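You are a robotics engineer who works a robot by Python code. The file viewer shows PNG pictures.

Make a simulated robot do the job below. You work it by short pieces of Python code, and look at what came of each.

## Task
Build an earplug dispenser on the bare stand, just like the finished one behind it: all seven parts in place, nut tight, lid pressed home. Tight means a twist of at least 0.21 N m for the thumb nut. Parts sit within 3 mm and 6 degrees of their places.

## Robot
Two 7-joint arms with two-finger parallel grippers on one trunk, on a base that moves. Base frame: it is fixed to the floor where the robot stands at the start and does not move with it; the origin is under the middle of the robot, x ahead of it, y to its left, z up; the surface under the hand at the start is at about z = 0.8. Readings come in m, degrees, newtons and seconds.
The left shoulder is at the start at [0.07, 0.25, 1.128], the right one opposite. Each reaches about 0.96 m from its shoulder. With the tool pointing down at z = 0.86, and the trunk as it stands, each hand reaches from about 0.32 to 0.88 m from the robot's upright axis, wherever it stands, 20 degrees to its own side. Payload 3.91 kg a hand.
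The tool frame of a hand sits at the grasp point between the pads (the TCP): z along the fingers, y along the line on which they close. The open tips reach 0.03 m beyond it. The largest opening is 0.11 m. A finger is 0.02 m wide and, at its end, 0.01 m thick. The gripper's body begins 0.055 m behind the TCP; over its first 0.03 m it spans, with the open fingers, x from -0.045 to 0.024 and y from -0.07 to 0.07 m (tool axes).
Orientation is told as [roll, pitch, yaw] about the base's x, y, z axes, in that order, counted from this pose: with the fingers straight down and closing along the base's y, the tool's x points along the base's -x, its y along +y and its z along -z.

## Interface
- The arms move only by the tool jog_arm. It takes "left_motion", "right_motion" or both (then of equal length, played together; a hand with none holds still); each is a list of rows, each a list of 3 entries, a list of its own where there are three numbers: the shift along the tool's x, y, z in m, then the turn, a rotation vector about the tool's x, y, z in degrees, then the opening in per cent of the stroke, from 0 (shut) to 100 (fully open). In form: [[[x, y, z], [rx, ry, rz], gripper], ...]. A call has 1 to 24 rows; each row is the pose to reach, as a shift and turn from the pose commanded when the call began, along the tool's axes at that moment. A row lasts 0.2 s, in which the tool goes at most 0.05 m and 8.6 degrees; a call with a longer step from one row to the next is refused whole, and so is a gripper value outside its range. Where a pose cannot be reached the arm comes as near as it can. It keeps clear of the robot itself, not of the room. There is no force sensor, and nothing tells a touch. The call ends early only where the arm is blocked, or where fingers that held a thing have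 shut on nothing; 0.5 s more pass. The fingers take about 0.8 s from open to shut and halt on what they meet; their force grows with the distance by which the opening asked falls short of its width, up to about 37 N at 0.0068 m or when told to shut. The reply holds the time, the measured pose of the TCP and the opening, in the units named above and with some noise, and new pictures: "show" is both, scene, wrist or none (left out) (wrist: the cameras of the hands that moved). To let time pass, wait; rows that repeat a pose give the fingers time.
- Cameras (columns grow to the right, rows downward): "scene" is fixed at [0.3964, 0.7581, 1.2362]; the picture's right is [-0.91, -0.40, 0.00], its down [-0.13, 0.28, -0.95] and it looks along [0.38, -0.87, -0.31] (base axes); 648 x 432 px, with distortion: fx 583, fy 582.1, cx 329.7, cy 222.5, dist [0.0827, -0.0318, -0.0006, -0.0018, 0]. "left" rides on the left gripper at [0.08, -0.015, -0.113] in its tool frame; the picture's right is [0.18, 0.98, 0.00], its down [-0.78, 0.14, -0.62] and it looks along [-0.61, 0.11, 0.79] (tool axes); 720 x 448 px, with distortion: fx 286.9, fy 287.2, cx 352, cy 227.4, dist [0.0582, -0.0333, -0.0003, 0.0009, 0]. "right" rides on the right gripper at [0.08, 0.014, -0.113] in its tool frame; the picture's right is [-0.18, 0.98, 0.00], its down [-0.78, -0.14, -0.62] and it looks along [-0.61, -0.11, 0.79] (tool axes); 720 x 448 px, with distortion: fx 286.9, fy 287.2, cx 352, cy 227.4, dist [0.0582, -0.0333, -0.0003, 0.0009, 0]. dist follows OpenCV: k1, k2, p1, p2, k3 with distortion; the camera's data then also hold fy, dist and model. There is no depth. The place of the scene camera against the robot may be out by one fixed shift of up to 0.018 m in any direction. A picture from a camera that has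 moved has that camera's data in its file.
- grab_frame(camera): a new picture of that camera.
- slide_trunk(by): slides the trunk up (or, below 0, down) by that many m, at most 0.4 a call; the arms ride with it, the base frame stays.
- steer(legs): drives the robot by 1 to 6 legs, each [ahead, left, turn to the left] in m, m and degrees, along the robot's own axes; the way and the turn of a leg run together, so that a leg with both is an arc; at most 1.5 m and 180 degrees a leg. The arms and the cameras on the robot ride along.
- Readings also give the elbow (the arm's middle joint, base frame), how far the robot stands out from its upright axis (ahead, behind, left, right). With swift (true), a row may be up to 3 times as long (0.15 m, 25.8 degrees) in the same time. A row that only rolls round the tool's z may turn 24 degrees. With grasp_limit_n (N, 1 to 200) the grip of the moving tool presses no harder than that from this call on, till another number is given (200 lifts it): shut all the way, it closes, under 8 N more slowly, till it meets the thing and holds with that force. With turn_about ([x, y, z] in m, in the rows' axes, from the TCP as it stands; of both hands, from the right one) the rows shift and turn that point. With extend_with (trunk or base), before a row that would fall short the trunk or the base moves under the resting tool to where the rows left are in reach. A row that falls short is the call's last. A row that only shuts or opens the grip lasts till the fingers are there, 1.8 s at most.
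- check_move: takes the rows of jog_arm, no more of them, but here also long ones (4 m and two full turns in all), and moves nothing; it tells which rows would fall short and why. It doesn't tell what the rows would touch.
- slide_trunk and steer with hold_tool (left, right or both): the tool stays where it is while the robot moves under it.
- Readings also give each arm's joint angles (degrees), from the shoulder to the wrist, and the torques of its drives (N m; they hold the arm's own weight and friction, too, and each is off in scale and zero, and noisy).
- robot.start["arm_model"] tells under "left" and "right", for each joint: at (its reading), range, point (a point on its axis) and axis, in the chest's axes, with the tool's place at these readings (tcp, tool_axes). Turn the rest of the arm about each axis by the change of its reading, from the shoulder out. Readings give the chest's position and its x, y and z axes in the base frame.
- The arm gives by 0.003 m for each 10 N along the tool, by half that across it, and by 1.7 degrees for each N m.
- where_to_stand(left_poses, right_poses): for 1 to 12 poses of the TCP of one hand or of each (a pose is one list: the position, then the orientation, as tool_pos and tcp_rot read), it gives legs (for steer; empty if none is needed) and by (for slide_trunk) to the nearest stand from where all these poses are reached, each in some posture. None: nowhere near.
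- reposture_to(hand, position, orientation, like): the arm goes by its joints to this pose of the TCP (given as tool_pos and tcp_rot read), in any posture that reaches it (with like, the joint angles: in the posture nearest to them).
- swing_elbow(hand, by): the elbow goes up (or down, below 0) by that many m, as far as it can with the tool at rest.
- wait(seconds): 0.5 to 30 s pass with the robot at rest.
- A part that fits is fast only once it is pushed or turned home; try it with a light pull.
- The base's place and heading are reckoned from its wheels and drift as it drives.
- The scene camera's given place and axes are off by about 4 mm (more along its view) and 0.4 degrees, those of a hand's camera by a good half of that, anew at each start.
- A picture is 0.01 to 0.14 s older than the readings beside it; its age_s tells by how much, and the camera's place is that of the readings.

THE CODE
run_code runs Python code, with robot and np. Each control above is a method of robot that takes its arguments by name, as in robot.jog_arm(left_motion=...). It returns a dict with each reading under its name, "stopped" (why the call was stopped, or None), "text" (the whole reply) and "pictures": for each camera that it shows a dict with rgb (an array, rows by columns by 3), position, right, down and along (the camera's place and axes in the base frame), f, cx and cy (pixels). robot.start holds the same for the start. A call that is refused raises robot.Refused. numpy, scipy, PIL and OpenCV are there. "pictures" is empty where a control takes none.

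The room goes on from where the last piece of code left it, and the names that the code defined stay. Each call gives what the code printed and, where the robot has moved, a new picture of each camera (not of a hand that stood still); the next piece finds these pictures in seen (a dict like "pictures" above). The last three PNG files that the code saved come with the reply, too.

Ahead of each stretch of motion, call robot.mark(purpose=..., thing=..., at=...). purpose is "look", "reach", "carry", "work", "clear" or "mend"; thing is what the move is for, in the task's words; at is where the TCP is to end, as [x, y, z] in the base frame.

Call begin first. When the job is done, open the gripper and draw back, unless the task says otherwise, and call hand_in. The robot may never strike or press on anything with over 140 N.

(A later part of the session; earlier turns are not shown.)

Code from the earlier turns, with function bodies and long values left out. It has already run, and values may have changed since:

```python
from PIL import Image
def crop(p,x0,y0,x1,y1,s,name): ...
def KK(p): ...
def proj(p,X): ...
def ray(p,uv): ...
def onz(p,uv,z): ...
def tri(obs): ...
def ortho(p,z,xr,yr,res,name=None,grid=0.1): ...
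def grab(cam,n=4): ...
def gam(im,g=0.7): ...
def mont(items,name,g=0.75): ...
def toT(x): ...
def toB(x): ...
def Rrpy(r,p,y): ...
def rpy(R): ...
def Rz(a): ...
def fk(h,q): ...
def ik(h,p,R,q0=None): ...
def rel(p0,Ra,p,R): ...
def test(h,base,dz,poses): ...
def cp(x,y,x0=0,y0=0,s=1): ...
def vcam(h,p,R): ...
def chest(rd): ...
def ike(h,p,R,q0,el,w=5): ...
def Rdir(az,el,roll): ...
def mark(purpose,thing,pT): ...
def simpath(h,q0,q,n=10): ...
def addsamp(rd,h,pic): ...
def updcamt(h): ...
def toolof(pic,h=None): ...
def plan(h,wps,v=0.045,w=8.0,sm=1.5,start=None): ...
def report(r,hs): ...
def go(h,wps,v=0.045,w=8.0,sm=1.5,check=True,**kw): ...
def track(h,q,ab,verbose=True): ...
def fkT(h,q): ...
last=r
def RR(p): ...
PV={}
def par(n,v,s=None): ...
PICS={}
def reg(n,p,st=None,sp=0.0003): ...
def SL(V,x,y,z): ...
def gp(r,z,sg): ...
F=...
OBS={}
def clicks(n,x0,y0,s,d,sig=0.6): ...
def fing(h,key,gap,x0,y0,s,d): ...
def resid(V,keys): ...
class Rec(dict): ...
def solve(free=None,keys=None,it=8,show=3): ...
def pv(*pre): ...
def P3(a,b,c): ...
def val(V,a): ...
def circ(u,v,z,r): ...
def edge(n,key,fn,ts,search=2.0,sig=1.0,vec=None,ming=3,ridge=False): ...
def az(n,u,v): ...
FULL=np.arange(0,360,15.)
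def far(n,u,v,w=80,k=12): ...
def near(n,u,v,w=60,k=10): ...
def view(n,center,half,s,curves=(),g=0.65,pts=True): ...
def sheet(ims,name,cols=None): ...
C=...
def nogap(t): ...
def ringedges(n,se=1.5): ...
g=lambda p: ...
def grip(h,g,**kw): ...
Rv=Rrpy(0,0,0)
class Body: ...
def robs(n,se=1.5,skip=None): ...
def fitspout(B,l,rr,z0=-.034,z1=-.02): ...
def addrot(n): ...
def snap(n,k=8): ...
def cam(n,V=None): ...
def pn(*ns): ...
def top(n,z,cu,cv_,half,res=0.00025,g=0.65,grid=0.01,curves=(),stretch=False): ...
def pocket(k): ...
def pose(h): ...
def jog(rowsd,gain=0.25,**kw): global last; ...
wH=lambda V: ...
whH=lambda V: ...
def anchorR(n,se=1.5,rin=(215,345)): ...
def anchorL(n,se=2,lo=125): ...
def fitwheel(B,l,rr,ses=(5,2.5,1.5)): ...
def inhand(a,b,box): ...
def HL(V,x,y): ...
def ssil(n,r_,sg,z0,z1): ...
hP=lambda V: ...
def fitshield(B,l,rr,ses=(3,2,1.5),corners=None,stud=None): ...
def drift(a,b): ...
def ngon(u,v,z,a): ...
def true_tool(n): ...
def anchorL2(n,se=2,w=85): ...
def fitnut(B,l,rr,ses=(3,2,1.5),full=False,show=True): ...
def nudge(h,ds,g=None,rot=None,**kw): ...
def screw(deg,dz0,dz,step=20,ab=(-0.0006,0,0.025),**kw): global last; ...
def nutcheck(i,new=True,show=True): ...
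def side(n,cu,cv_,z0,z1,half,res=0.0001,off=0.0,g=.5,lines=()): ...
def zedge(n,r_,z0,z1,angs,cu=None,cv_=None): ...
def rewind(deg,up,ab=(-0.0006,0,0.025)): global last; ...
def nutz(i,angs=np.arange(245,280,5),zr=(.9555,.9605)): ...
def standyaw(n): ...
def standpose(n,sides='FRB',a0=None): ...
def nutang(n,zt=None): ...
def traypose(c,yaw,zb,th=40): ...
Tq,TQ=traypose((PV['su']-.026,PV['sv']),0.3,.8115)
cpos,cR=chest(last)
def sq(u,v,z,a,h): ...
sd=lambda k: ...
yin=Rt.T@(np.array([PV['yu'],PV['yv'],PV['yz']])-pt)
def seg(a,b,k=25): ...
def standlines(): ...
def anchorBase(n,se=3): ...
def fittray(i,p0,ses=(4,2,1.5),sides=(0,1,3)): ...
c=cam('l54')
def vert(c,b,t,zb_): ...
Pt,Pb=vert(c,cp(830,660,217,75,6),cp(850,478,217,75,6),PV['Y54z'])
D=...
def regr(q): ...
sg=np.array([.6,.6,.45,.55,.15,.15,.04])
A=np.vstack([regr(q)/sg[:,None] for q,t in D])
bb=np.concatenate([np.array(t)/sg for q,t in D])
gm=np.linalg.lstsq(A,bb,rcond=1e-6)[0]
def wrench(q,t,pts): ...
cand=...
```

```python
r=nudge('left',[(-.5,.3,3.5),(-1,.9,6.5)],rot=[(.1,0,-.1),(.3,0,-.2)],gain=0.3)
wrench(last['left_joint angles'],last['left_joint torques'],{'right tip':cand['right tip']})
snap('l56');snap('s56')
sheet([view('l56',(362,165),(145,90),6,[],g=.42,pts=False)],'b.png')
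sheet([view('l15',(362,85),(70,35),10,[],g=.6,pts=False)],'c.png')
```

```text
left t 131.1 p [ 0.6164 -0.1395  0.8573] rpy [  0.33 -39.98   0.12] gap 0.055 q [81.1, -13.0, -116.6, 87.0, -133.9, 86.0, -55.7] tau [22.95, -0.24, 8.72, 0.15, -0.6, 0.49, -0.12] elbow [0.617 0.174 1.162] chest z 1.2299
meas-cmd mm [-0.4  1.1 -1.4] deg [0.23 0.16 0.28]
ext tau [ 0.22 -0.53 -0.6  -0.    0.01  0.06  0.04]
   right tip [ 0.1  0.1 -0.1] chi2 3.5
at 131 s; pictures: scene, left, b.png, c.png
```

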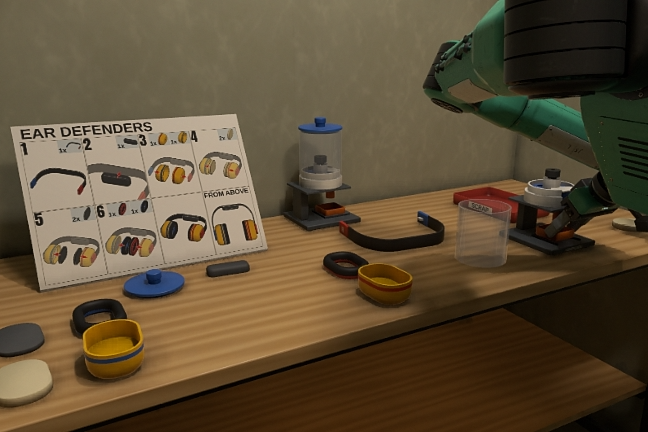

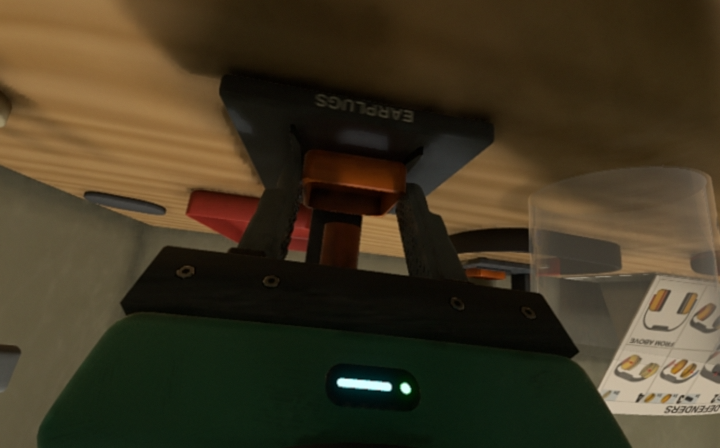

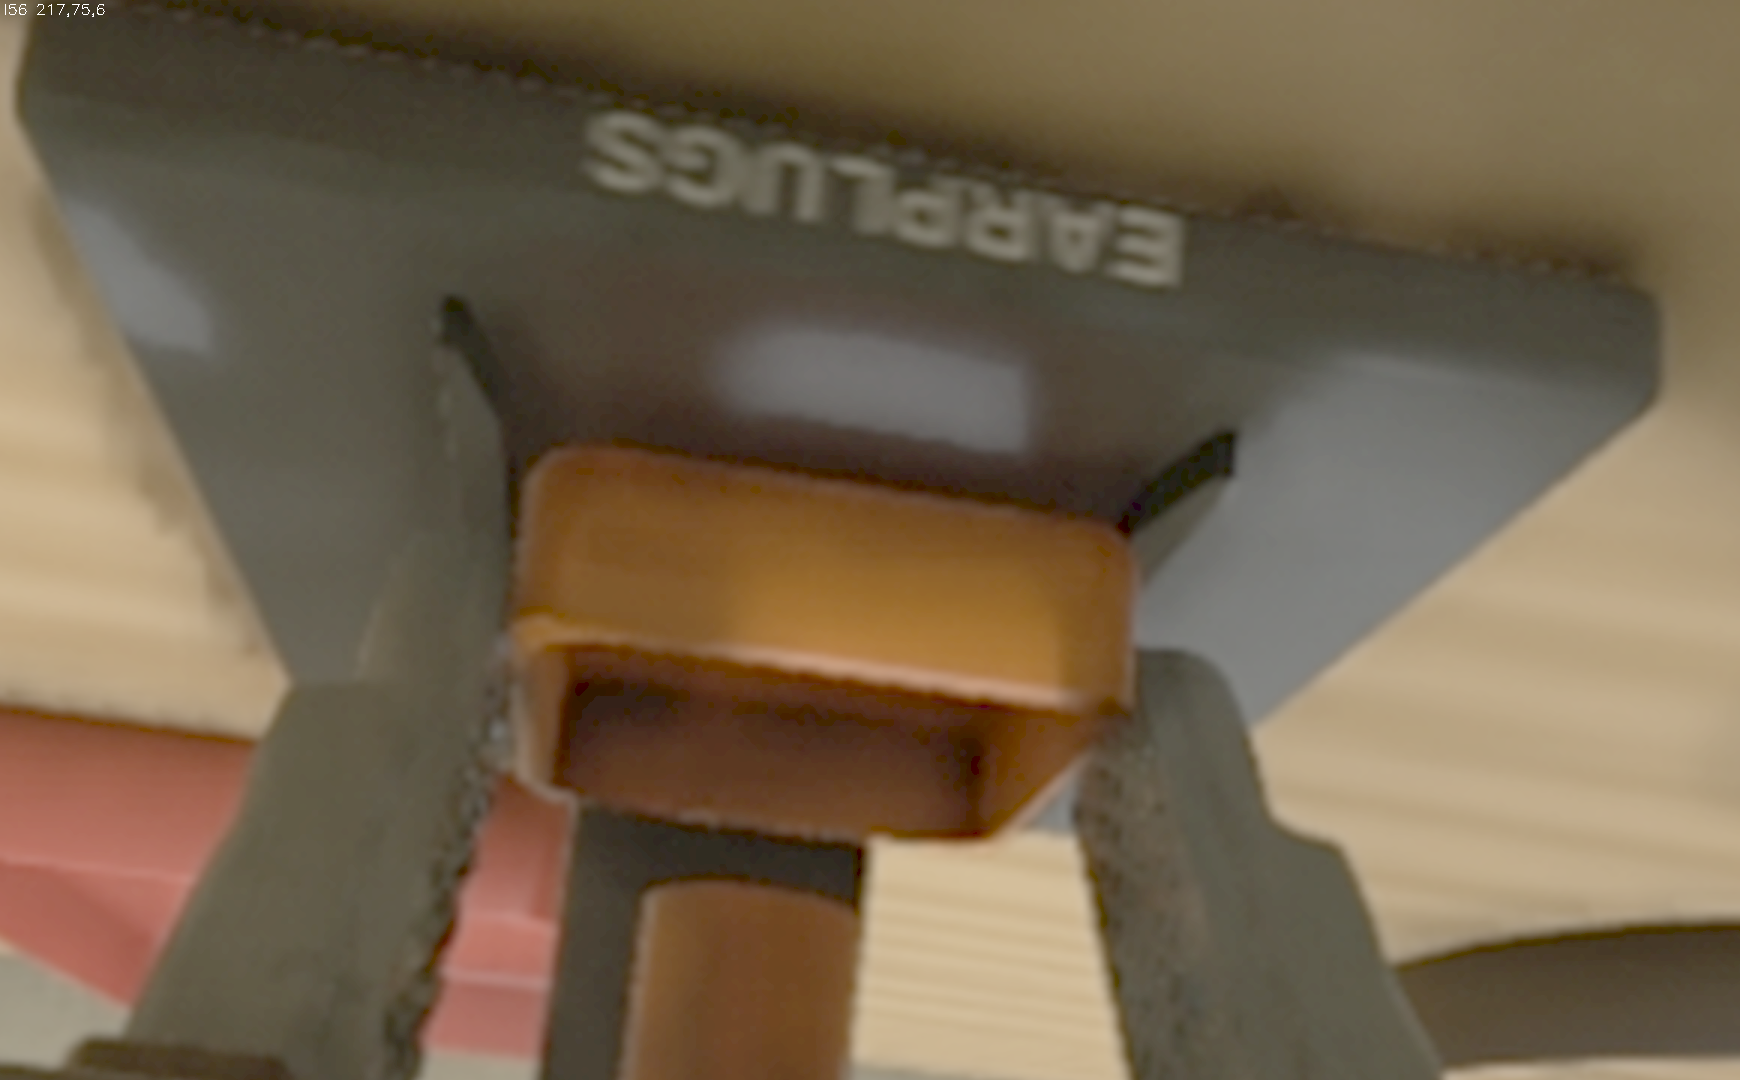

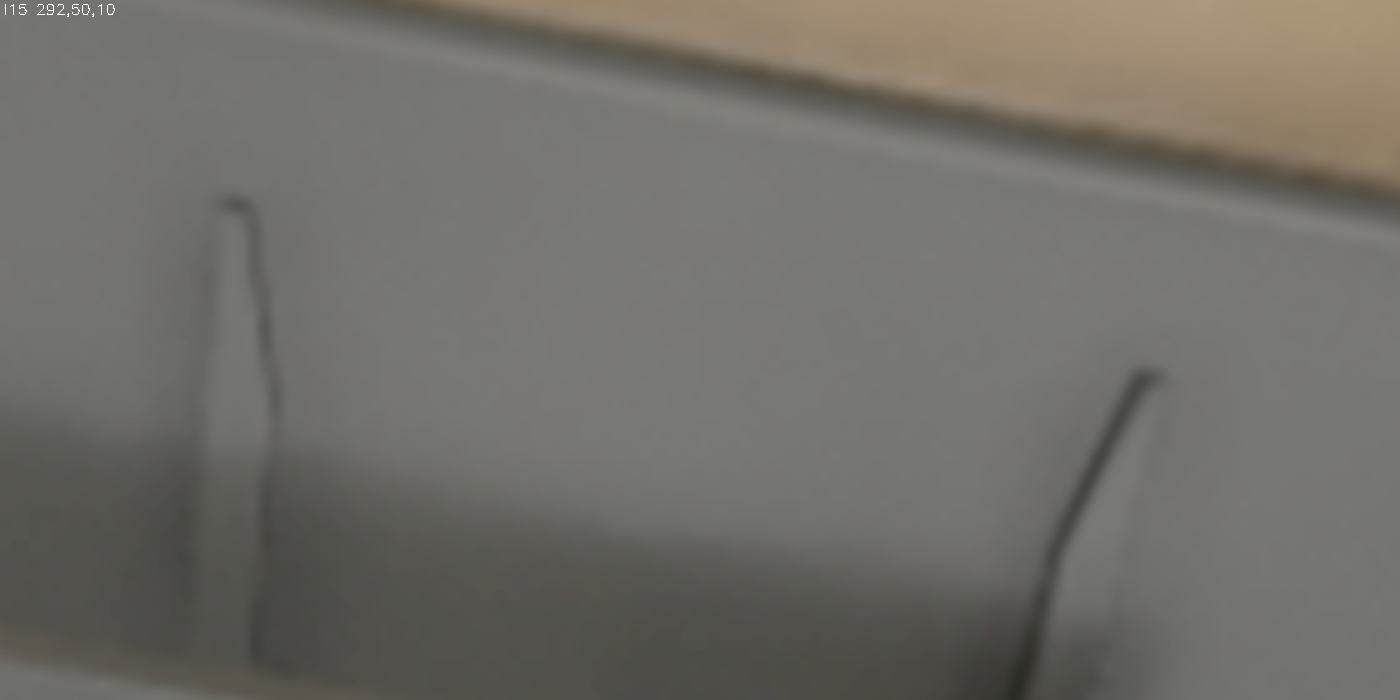

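```python
for k in [k for k in OBS if k[0] in ('l53','s53','l54','s54','l55','s55')]: del OBS[k]
par('qx',-.061);par('qy',.033);par('qh',.004);par('qkx',-.048);par('qky',.0295)
for nm,sg_ in (('R',-1),('L',1)):
    F['qb'+nm]=lambda V,s=sg_:SL(V,V['qx'],s*V['qy'],V['zb']); F['qt'+nm]=lambda V,s=sg_:SL(V,V['qx'],s*V['qy'],V['zb']+V['qh']); F['qk'+nm]=lambda V,s=sg_:SL(V,V['qkx'],s*V['qky'],V['zb']+V['qh'])
clicks('l15',292,50,10,dict(qtR=(235,210),qtL=(1147,383),qkR=(275,405),qkL=(1056,555)),.4)
clicks('l54',217,75,6,dict(qbR=(508,329),qtR=(503,372),qbL=(1267,466),qtL=(1263,512)),.4)
clicks('l55',217,75,6,dict(qbR=(502,317),qtR=(497,360),qbL=(1270,458),qtL=(1266,503)),.4)
clicks('l56',217,75,6,dict(qbR=(454,297),qtR=(450,340),qbL=(1226,433),qtL=(1223,477),qkR=(500,415)),.4)
for se in (3,2): anchorL('l15',se); solve(it=2,free=pn('l15'),show=0)
solve(it=2)
for n in ('l54','l55','l56'):
    edge(n,'bL',lambda V,t:SL(V,t,V['bw'],V['zb']-.0007),np.linspace(-.068,-.02,10),3); edge(n,'bR',lambda V,t:SL(V,t,-V['bw'],V['zb']-.0007),np.linspace(-.068,-.02,10),3)
solve(it=3); pv('q*','zb','sa','l54*','l55*','l56*')
def anchorBase(n,se=3): pass
for i,p0 in ((54,(.6455,-.1445,.835)),(55,(.647,-.144,.835)),(56,(.646,-.1405,.836))):
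    pt,Rt=true_tool(f'l{i}'); print(i,(pt-SL(PV,pt[0]-PV['su'],0,PV['zb']))*1e3,pt,rpy(Rt)); Y=fittray(i,pt+Rt@(yin+[-.002,-.0004,0]),ses=(4,3,2))
```

```text
rms px 0.52 []
rms px 0.44 []
rms px 0.30 [(1.41, ('l1', 'whub')), (1.25, ('r1', 'dFL')), (1.23, ('r0', 'dBL'))]
rms px 0.30 [(1.41, ('l1', 'whub')), (1.25, ('r1', 'dFL')), (1.24, ('r0', 'dBL'))]
sa=6.0(1.4)  zb=814.6(0.4)  l54_0=-0.8(0.4)  l54_1=-0.5(0.2)  l54_2=-1.3(0.4)  l54_r0=-1.1(1.2)  l54_r1=0.2(1.2)  l54_r2=-0.4(1.1)  l55_0=-0.8(0.4)  l55_1=-0.5(0.2)  l55_2=-0.8(0.4)  l55_r0=-0.7(1.2)  l55_r1=-0.1(1.2)  l55_r2=-0.6(1.1)  l56_0=0.6(0.4)  l56_1=-1.1(0.2)  l56_2=-0.4(0.3)  l56_r0=-0.1(1.2)  l56_r1=0.5(1.2)  l56_r2=1.2(1.1)  qx=-61.5(0.3)  qy=32.7(0.1)  qh=4.0(0.1)  qkx=-49.9(0.3)  qky=29.0(0.2)
54 [-0.0011 -1.4973 40.9943] [ 0.6153 -0.1444  0.8556] [ -1.0919 -40.0765   0.8246]
rms px 0.81 [(1.57, ('s54', 'Yb')), (1.31, ('l54', 'Ys'))]
rms px 0.55 [(1.18, ('s54', 'Yb')), (0.89, ('l54', 'Yf'))]
rms px 0.54 [(1.15, ('s54', 'Yb')), (0.87, ('l54', 'Yf'))]
tray rel stand [-27.9552  -2.4925  21.7442] yaw -0.3470834444448895
l54_0=-0.8(0.3)  l54_1=-0.5(0.2)  l54_2=-1.3(0.2)  Y54u=645.0(0.7)  Y54v=-145.2(0.2)  Y54z=836.3(0.3)  Y54a=-0.0(6.8)
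55 [-0.001  -1.0522 40.9045] [ 0.617  -0.144   0.8555] [ -1.0499 -40.2217   0.8611]
rms px 0.81 [(1.75, ('l55', 'Yv1')), (1.51, ('s55', 'Yb'))]
rms px 0.64 [(1.54, ('s55', 'Yb')), (0.92, ('l55', 'Yb'))]
rms px 0.57 [(1.14, ('s55', 'Yb')), (0.91, ('l55', 'Yb'))]
tray rel stand [-26.245   -1.9809  21.7292] yaw -0.3207997449242425
l55_0=-0.8(0.3)  l55_1=-0.5(0.2)  l55_2=-0.8(0.2)  Y55u=646.7(0.7)  Y55v=-144.7(0.2)  Y55z=836.3(0.3)  Y55a=0.4(6.9)
56 [-0.001   2.229  42.2996] [ 0.617  -0.1407  0.8569] [  0.2365 -39.9839   0.1746]
rms px 0.56 [(1.49, ('s56', 'Yb')), (0.77, ('l56', 'Yb'))]
rms px 0.55 [(1.5, ('s56', 'Yb')), (0.74, ('l56', 'Yb'))]
rms px 0.50 [(1.21, ('s56', 'Yb')), (0.73, ('l56', 'Yb'))]
tray rel stand [-25.8894   1.8155  22.9844] yaw -0.19911197926774563
l56_0=0.6(0.3)  l56_1=-1.1(0.2)  l56_2=-0.4(0.2)  Y56u=647.1(0.7)  Y56v=-140.9(0.2)  Y56z=837.5(0.3)  Y56a=2.6(6.9)
at 131 s; pictures: a.png
```

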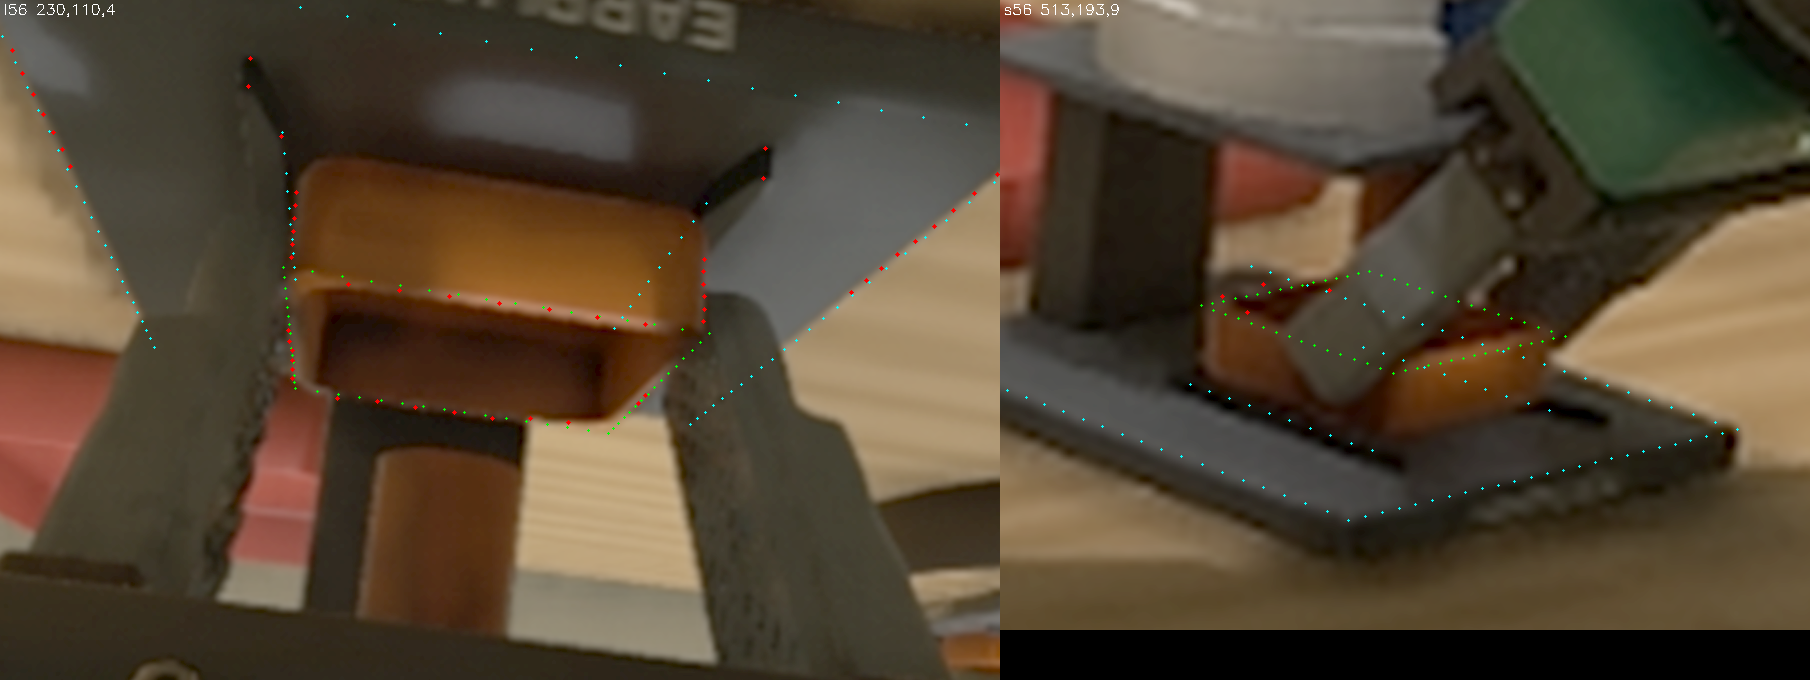

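```python
mark('carry','the tray',Tq)
r=nudge('left',[(-1.2,-1.7,0),(-1.5,-2.0,-.5),(-1.5,-2.0,-2.5),(-1.2,-2.0,-4.8),(0,-2.0,-5.3)],gain=0)
wrench(last['left_joint angles'],last['left_joint torques'],{k:cand[k] for k in ('right tip','left tip')}|{'mid':(0.01,0,.03)})
snap('l57');snap('s57')
n='l57'
for se in (5,2):
    edge(n,'bL',lambda V,t:SL(V,t,V['bw'],V['zb']-.0007),np.linspace(-.068,-.02,10),se,vec=(1,0,0)); edge(n,'bR',lambda V,t:SL(V,t,-V['bw'],V['zb']-.0007),np.linspace(-.068,-.02,10),se); solve(it=3,free=pn(n))
pt,Rt=true_tool(n); print(pt,rpy(Rt)); Y=fittray(57,pt+Rt@(yin+[-.002,-.0004,0]),ses=(4,3,2))
sheet([view('l57',(362,165),(145,90),6,[],g=.42,pts=False)],'b.png')
```

```text
left t 132.4 p [ 0.6166 -0.1421  0.8523] rpy [  0.47 -40.01   0.04] gap 0.055 q [80.5, -13.5, -117.0, 86.2, -134.1, 85.7, -55.7] tau [23.29, -1.17, 8.38, -0.36, -0.46, 0.41, -0.15] elbow [0.616 0.169 1.157] chest z 1.2299
meas-cmd mm [-0.1  0.2 -0.7] deg [0.26 0.08 0.2 ]
ext tau [-0.2   0.23 -0.3   0.54 -0.13  0.14  0.07]
   right tip [0.2 0.3 0.5] chi2 4.9
   left tip [ 0.1  0.2 -0.2] chi2 5.9
   mid [0.2 0.2 0.1] chi2 5.7
rms px 0.20 [(0.2, ('l57', 'bR'))]
rms px 0.29 [(0.29, ('l57', 'bR'))]
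[ 0.6166 -0.1417  0.8521] [  0.4804 -40.0002   0.0498]
rms px 0.82 [(1.61, ('l57', 'Yv1')), (1.54, ('s57', 'Yb'))]
rms px 0.63 [(1.56, ('s57', 'Yb')), (0.77, ('l57', 'Yb'))]
rms px 0.56 [(1.39, ('s57', 'Yb')), (0.76, ('l57', 'Yb'))]
tray rel stand [-26.571    0.9193  18.233 ] yaw -0.3019195828272957
l57_0=-0.0(0.6)  l57_1=0.3(0.4)  l57_2=-0.2(0.5)  Y57u=646.4(0.9)  Y57v=-141.8(0.4)  Y57z=832.8(0.6)  Y57a=0.8(6.5)
at 132 s; pictures: scene, left, a.png, b.png
```

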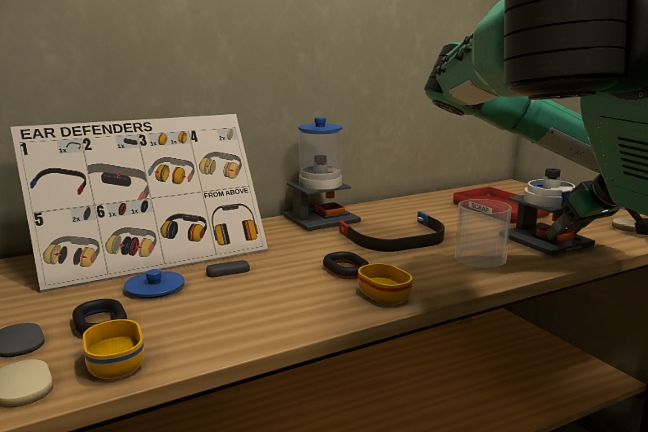

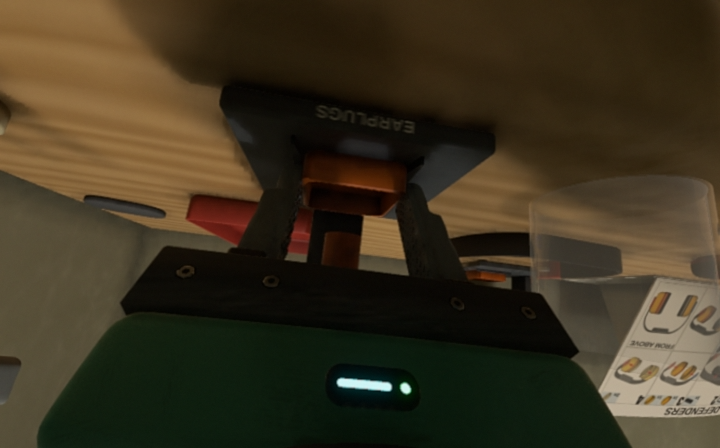

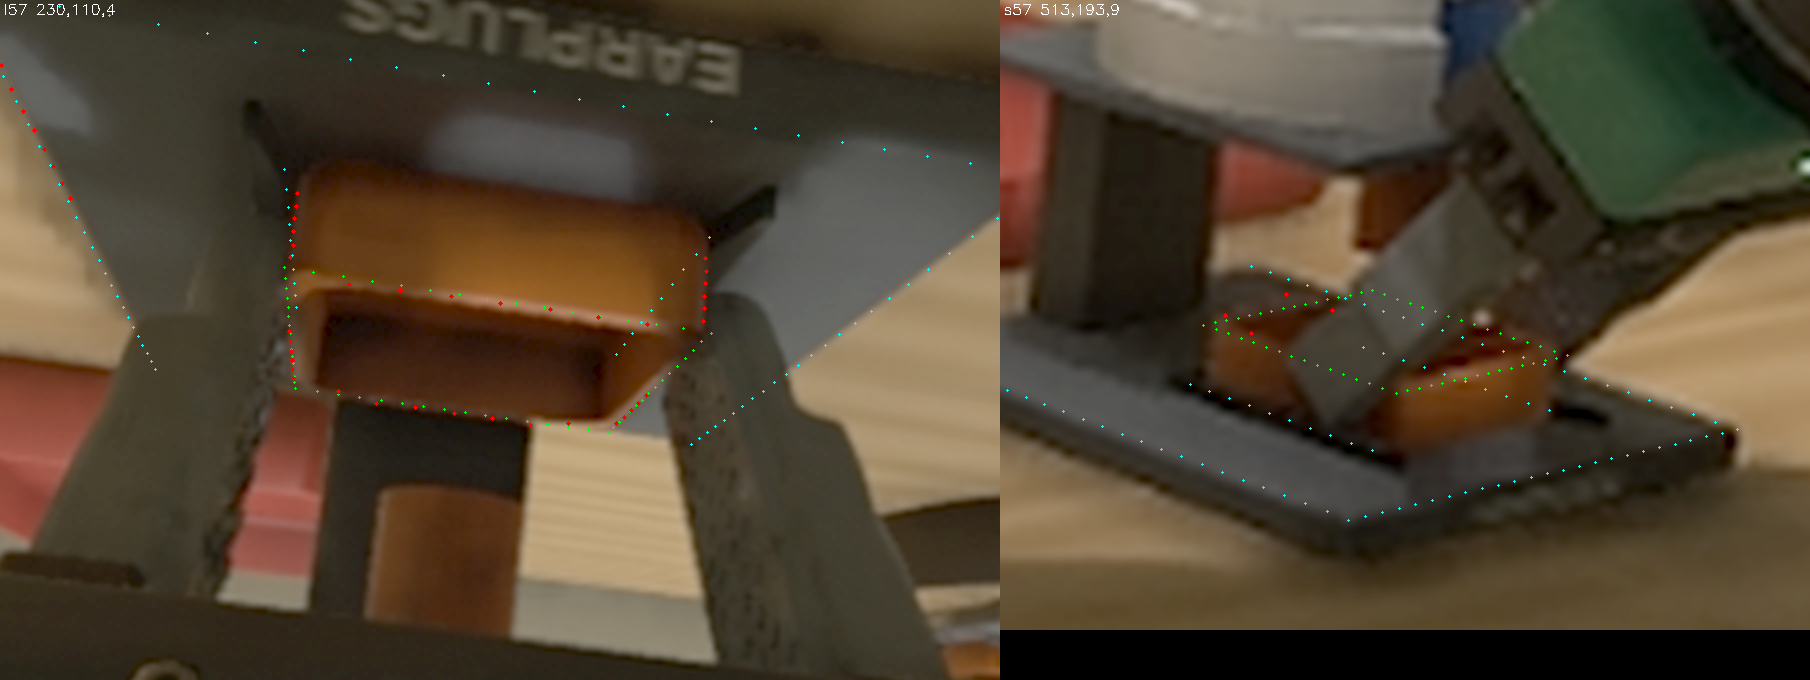

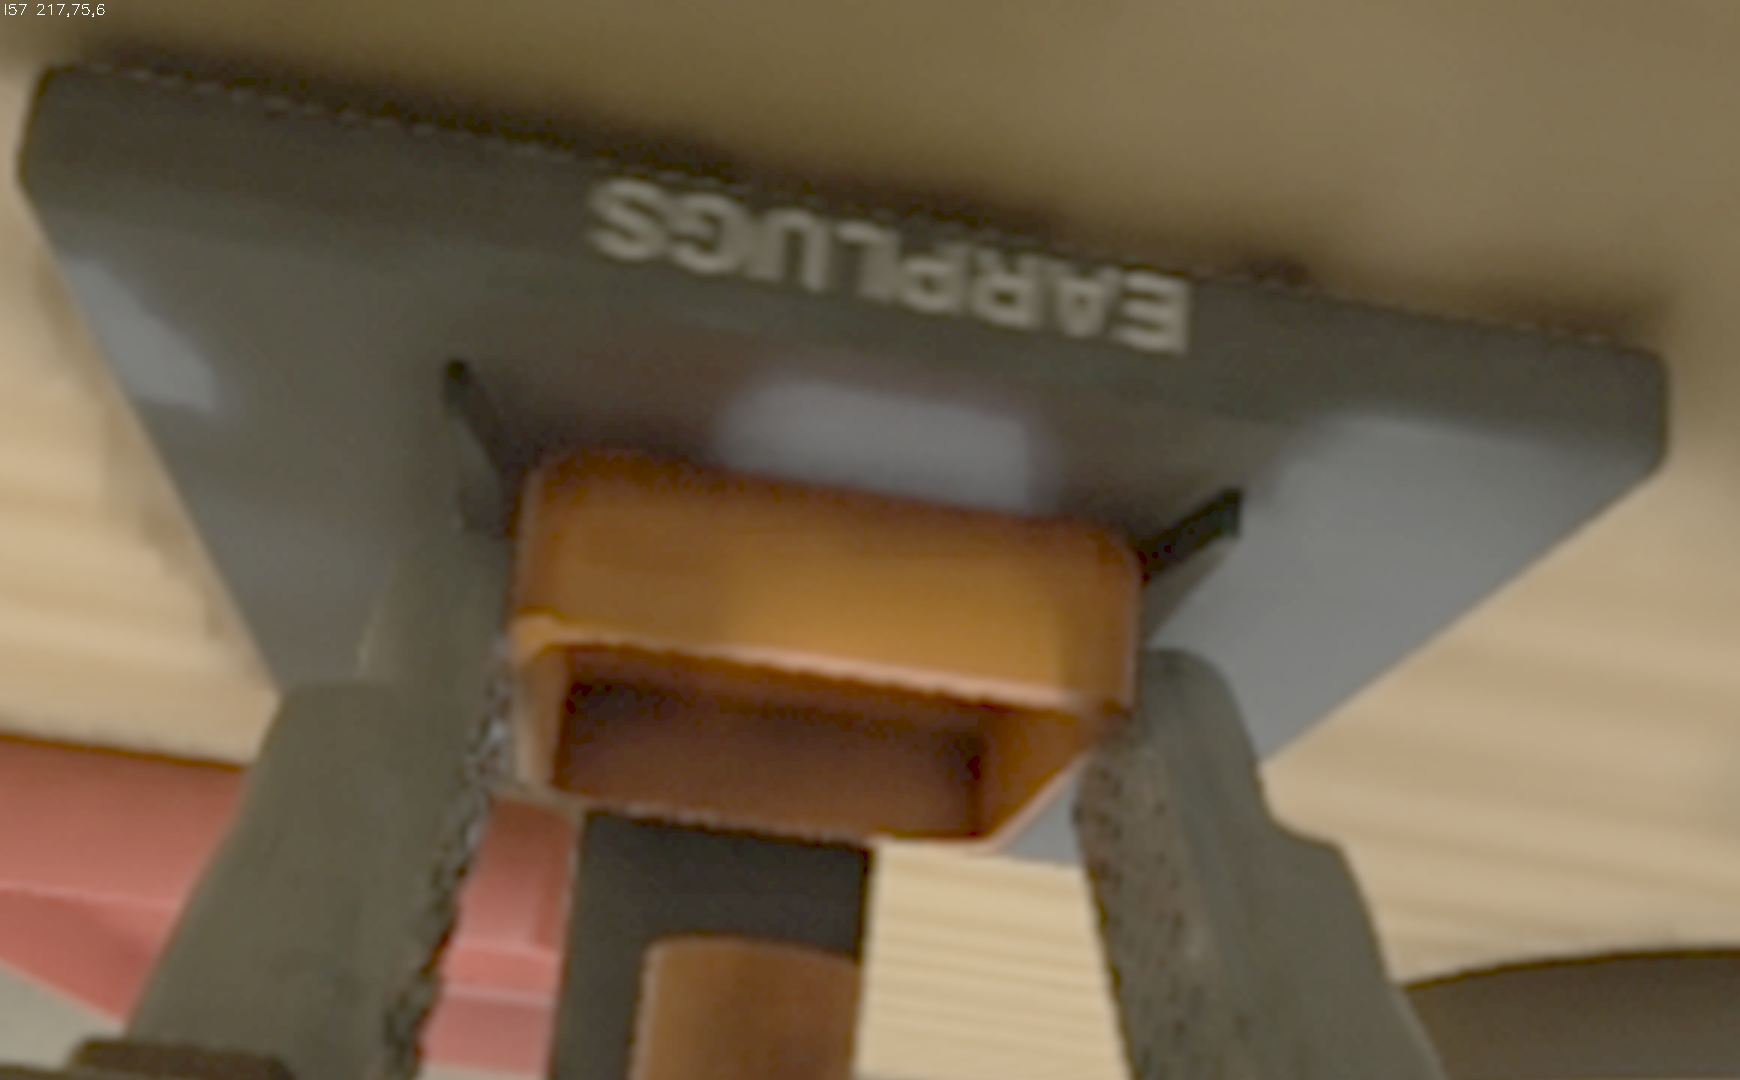

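```python
r=nudge('left',[(1.2,-.4,0),(2.2,-.6,-.2)],gain=0)
wrench(last['left_joint angles'],last['left_joint torques'],{'mid':(0.01,0,.03)})
snap('l58');snap('s58'); print(inhand('l57','l58',(310,100,420,138)),inhand('l57','l58',(310,165,395,205)))
print(inhand('s57','s58',(505,222,530,245)))
# tube, from pictures taken on the way
par('tri',.047)
C['tmid']=circ('tu','tv','tz',lambda V:(V['tr']+V['tri'])/2)
def tsil(n,sg,z0,z1):
    c=cam(n)['position']; D=np.hypot(c[0]-PV['tu'],c[1]-PV['tv']); a=np.radians(az(n,'tu','tv'))+sg*np.arccos(PV['tr']/D)
    return lambda V,t:np.stack([V['tu']+V['tr']*np.cos(a)+0*t,V['tv']+V['tr']*np.sin(a)+0*t,z0+(z1-z0)*t/360],-1)
PV['tr']=.0497; C['tin']=circ('tu','tv','tz','tri'); TV=['l11','l12','l17','l22','l30','r2','r4']
for se in (4,2,1.5):
    for n in TV:
        edge(n,'ttop',C['ttop'],far(n,'tu','tv',60,14),se,vec=(0.6,0,-1),ming=1); edge(n,'tin',C['tin'],FULL,se,vec=(-.6,0,1),ming=1); edge(n,'tbot',C['tbot'],near(n,'tu','tv',60,10),se,vec=(.6,0,-1),ming=1)
    solve(it=3,free=['tu','tv','tz','tr','tri'])
pv('t*')
sheet([view(n,('tu','tv',.855),hf,s,[C['ttop'],C['tbot']],g=.8) for n,hf,s in (('l11',110,3),('l30',110,3),('s3',40,6))],'b.png')
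```

```text
left t 133.1 p [ 0.6168 -0.1423  0.8527] rpy [  0.55 -39.93   0.17] gap 0.055 q [80.5, -13.5, -116.9, 85.9, -133.9, 85.7, -55.9] tau [23.24, 0.44, 8.18, -1.65, -1.15, 0.36, -0.2] elbow [0.616 0.167 1.157] chest z 1.2276
meas-cmd mm [-2.1  0.7 -0.1] deg [0.33 0.17 0.37]
ext tau [-0.11 -1.38 -0.1   1.81  0.56  0.19  0.12]
   mid [-3.6  1.8  2.1] chi2 13.9
(0.9906798118577906, array([ 1.257 , -1.0084], dtype=float32)) (0.9995772444346039, array([-0.091 ,  0.0242], dtype=float32))
(0.9999760687551118, array([-0.0026,  0.0076], dtype=float32))
rms px 0.71 [(1.53, ('r4', 'tbot')), (1.21, ('r2', 'tin')), (1.15, ('l11', 'tbot'))]
rms px 0.60 [(1.2, ('l30', 'tbot')), (1.2, ('r2', 'tbot')), (1.09, ('r4', 'tbot'))]
rms px 0.55 [(1.12, ('l30', 'tbot')), (1.03, ('r2', 'tbot')), (0.81, ('l11', 'tbot'))]
tu=659.6(0.1)  tv=51.1(0.2)  tz=909.6(0.2)  tr=50.1(0.1)  tri=46.8(0.1)
at 133 s; pictures: scene, b.png
```

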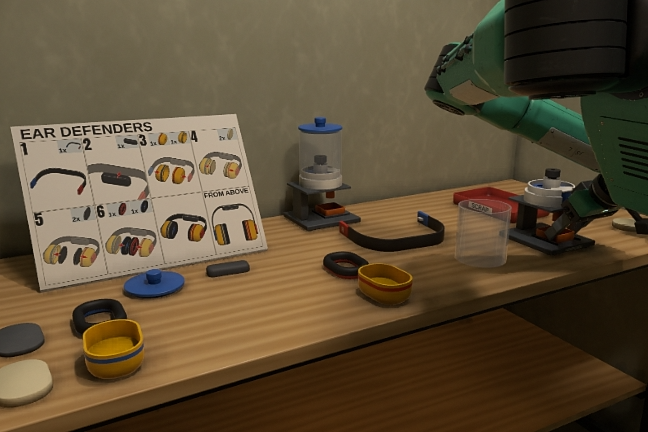

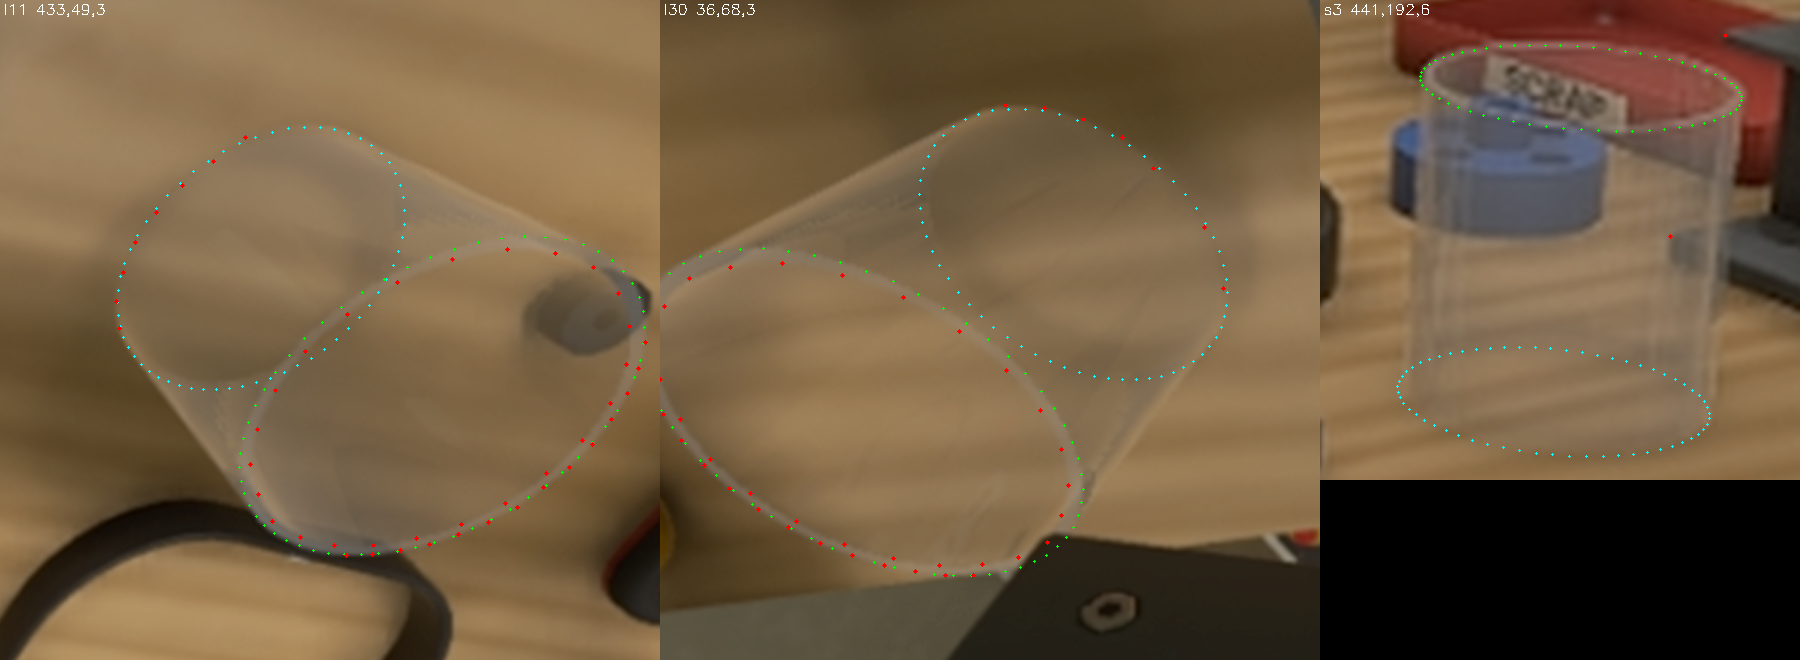

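```python
mark('clear','the tray',Tq+[-.05,0,.03])
p,R=pose('left'); dloc=list(map(float,R.T@np.array([-.0015,0,.0002])))
r=jog({'left':[[dloc,[0,0,0],0],[dloc,[0,0,0],66]]},gain=0)
snap('l59')
p,R=pose('left'); Tb=np.array([PV['tu'],PV['tv'],0.905])
mark('reach','the clear tube',Tb)
r=go('left',[(p+[-.025,0,.008],None,None,0.018),(p+[-.05,0,.03],None,None,0.03),(p+[-.05,0.06,.125],Rrpy(0,-22,0),90),(Tb+[0,0,.085],Rv,100),(Tb+[0,0,.045],Rv,100,0.025)])
snap('l60');snap('s60')
sheet([view('l60',('tu','tv',.88),(140,140),3,[C['ttop'],C['tbot']],g=.8),view('s60',(.65,'sv',.87),(55,52),8,[])],'a.png')
```

```text
left t 133.9 p [ 0.6191 -0.1433  0.8515] rpy [  0.52 -40.31  -0.17] gap 0.0728 q [80.5, -13.5, -117.3, 86.2, -134.5, 85.5, -55.7] tau [23.61, -0.13, 7.87, 0.54, -0.66, 0.46, -0.2] elbow [0.615 0.17  1.158] chest z 1.229
meas-cmd mm [ 1.7 -0.4 -1.5] deg [ 0.3  -0.21  0.01]
left t 136.7 p [0.6598 0.0515 0.9483] rpy [ 0.01 -0.03  0.01] gap 0.1078 q [82.5, 23.8, -94.7, 104.9, -98.8, 84.3, -87.4] tau [25.18, 0.81, 8.46, 1.37, -0.14, 0.15, -0.01] elbow [0.657 0.42  1.176] chest z 1.2282
meas-cmd mm [ 0.2  0.4 -1.7] deg [ 0.01 -0.03  0.01]
at 137 s; pictures: scene, left, a.png
```

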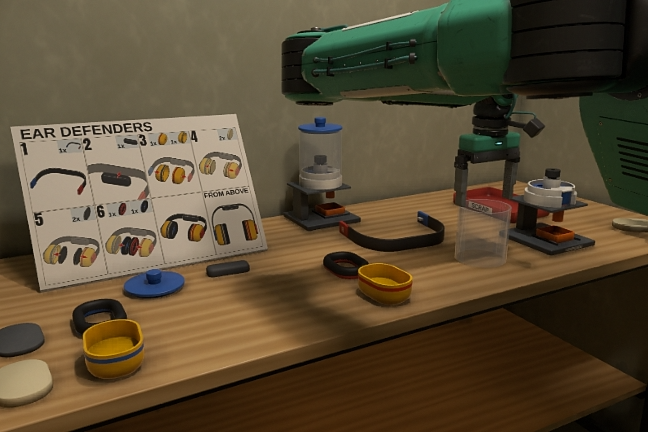

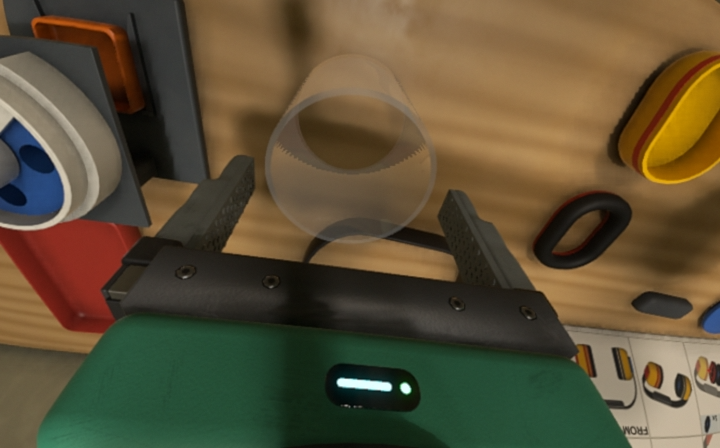

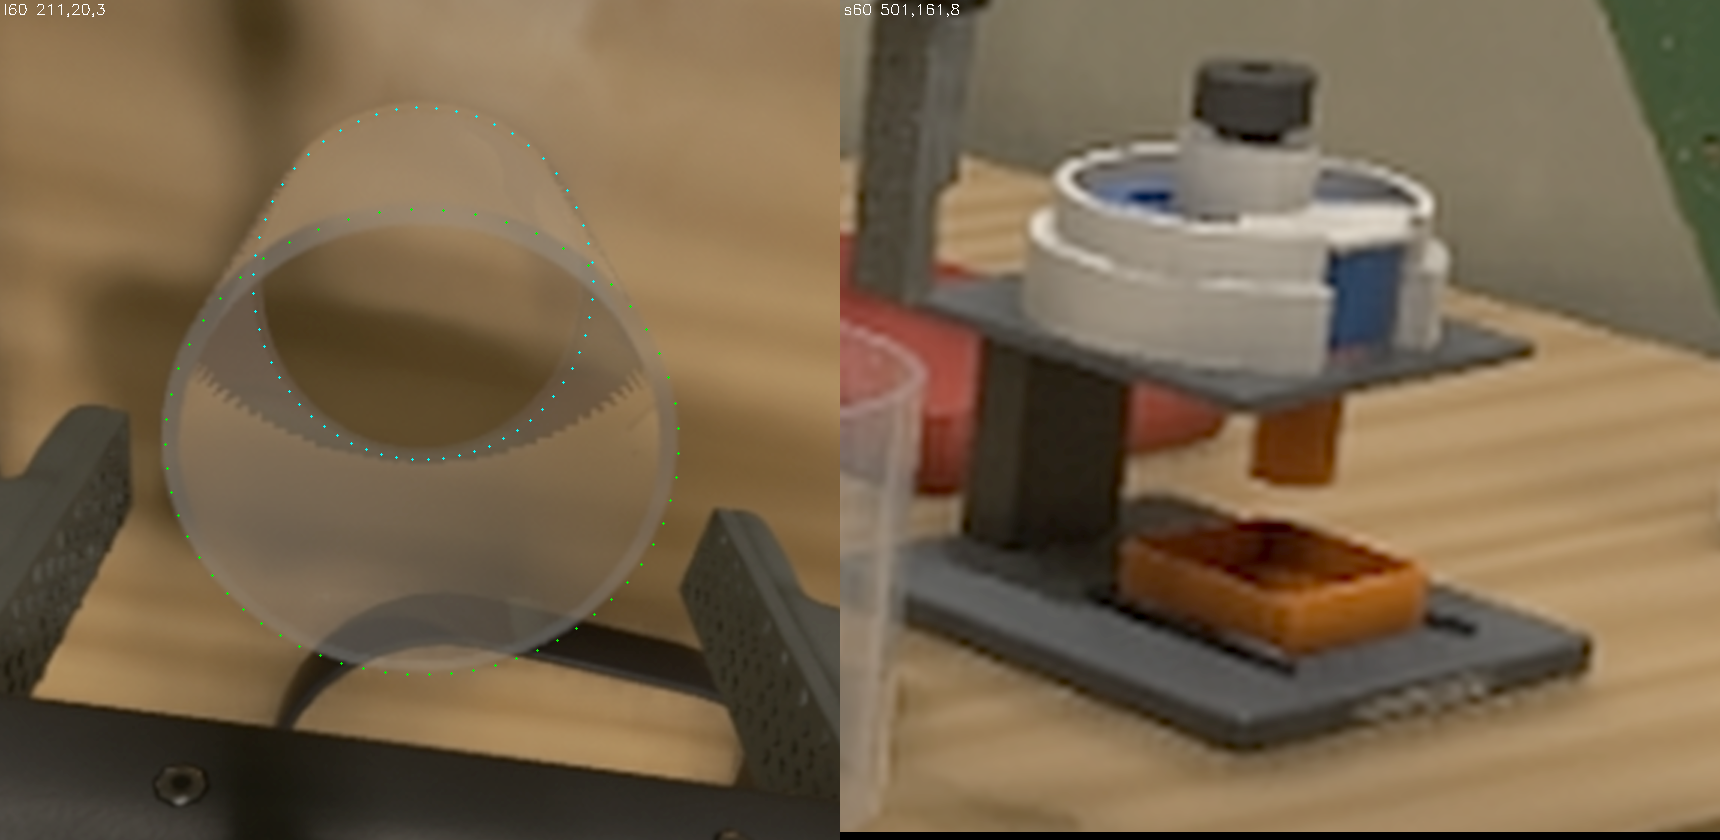

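```python
n='l60'
for se in (3,1.5):
    edge(n,'ttop',C['ttop'],far(n,'tu','tv',95,24),se,vec=(0.3,0,-1),ming=1); edge(n,'tin',C['tin'],FULL,se,vec=(-.3,0,1),ming=1); edge(n,'tbot',C['tbot'],near(n,'tu','tv',60,10),se,vec=(.6,0,-1),ming=1); edge(n,'tbin',circ('tu','tv','ztab','tri'),far(n,'tu','tv',70,12),se,vec=(0,0,1),ming=1)
    solve(it=2)
pv('t*'); pt,Rt=true_tool(n); d=(np.array([PV['tu'],PV['tv'],.905])-pt)*1e3; print(d)
assert abs(d[0])<4 and abs(d[1])<3
r=nudge('left',[(d[0],d[1],-5),(d[0],d[1],-16),(d[0],d[1],-29),(d[0],d[1],-39),tuple(d)])
r=grip('left',0,grasp_limit_n=22)
assert 0.094<r['left_finger_gap']<0.102
snap('l61')
p,R=pose('left'); SP=np.array([PV['su'],PV['sv'],0])
mark('carry','the clear tube',SP+[0,0,1.016])
r=go('left',[(p+[0,0,0.03],None,None,0.025),(p+[0,-0.005,0.175],None,None,0.04),(p+[0.002,-0.05,0.178],None,None,0.04),(SP+[0,0,1.082],Rv,None,0.035),(SP+[0,0,1.039],Rv,None,0.018)])
snap('l62');snap('r62');snap('s62')
pt,Rt=true_tool('l62'); B=Body('A62',pt+Rt@[0,0,-.0046],0.01); par('tL',.1096,.001); tB=lambda V:-V['tL']
cs=[B.circ(0,'tr'),B.circ(0,'tri'),B.circ(tB,'tr'),B.circ(tB,'tri')]
sheet([view('l62',(355,160),(130,130),3.5,cs,g=.8),view('r62',('su','sv',.95),(120,120),4,cs,g=.7)],'a.png')
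```

```text
rms px 0.35 [(2.22, ('l60', 'tbot')), (1.42, ('l1', 'whub')), (1.39, ('s57', 'Yb'))]
rms px 0.33 [(1.42, ('l1', 'whub')), (1.39, ('s57', 'Yb')), (1.25, ('r1', 'dFL'))]
tu=659.6(0.2)  tv=51.0(0.3)  tz=909.3(0.3)  tr=50.2(0.1)  tri=46.8(0.1)
[ -0.8924  -0.9652 -43.656 ]
left t 137.9 p [0.6598 0.0511 0.9058] rpy [-0.03 -0.13 -0.16] gap 0.1078 q [79.1, 23.1, -97.0, 102.9, -102.6, 81.3, -87.9] tau [25.65, 1.4, 9.01, 1.94, -0.12, 0.12, -0.05] elbow [0.652 0.417 1.158] chest z 1.2282
meas-cmd mm [ 1.   0.8 -0.1] deg [-0.03 -0.13 -0.16]
left t 138.9 p [0.6586 0.0504 0.9057] rpy [ 0.1   0.08 -0.15] gap 0.0996 q [79.2, 23.2, -97.1, 103.0, -102.5, 81.5, -87.8] tau [26.4, 1.17, 9.19, 2.01, 0.02, 0.11, -0.05] elbow [0.652 0.417 1.158] chest z 1.2282
meas-cmd mm [-0.4 -0.1 -0.2] deg [ 0.11  0.12 -0.12]
left t 142.2 p [ 0.6743 -0.1437  1.0374] rpy [ 0.06  0.01 -0.12] gap 0.0996 q [89.7, -4.0, -90.0, 74.1, -90.3, 90.0, -91.1] tau [28.3, 1.82, 9.78, 0.31, 0.03, 0.22, -0.15] elbow [0.648 0.226 1.228] chest z 1.2313
meas-cmd mm [ 1.3 -1.1 -1.6] deg [ 0.06  0.01 -0.12]
at 142 s; pictures: scene, left, a.png
```

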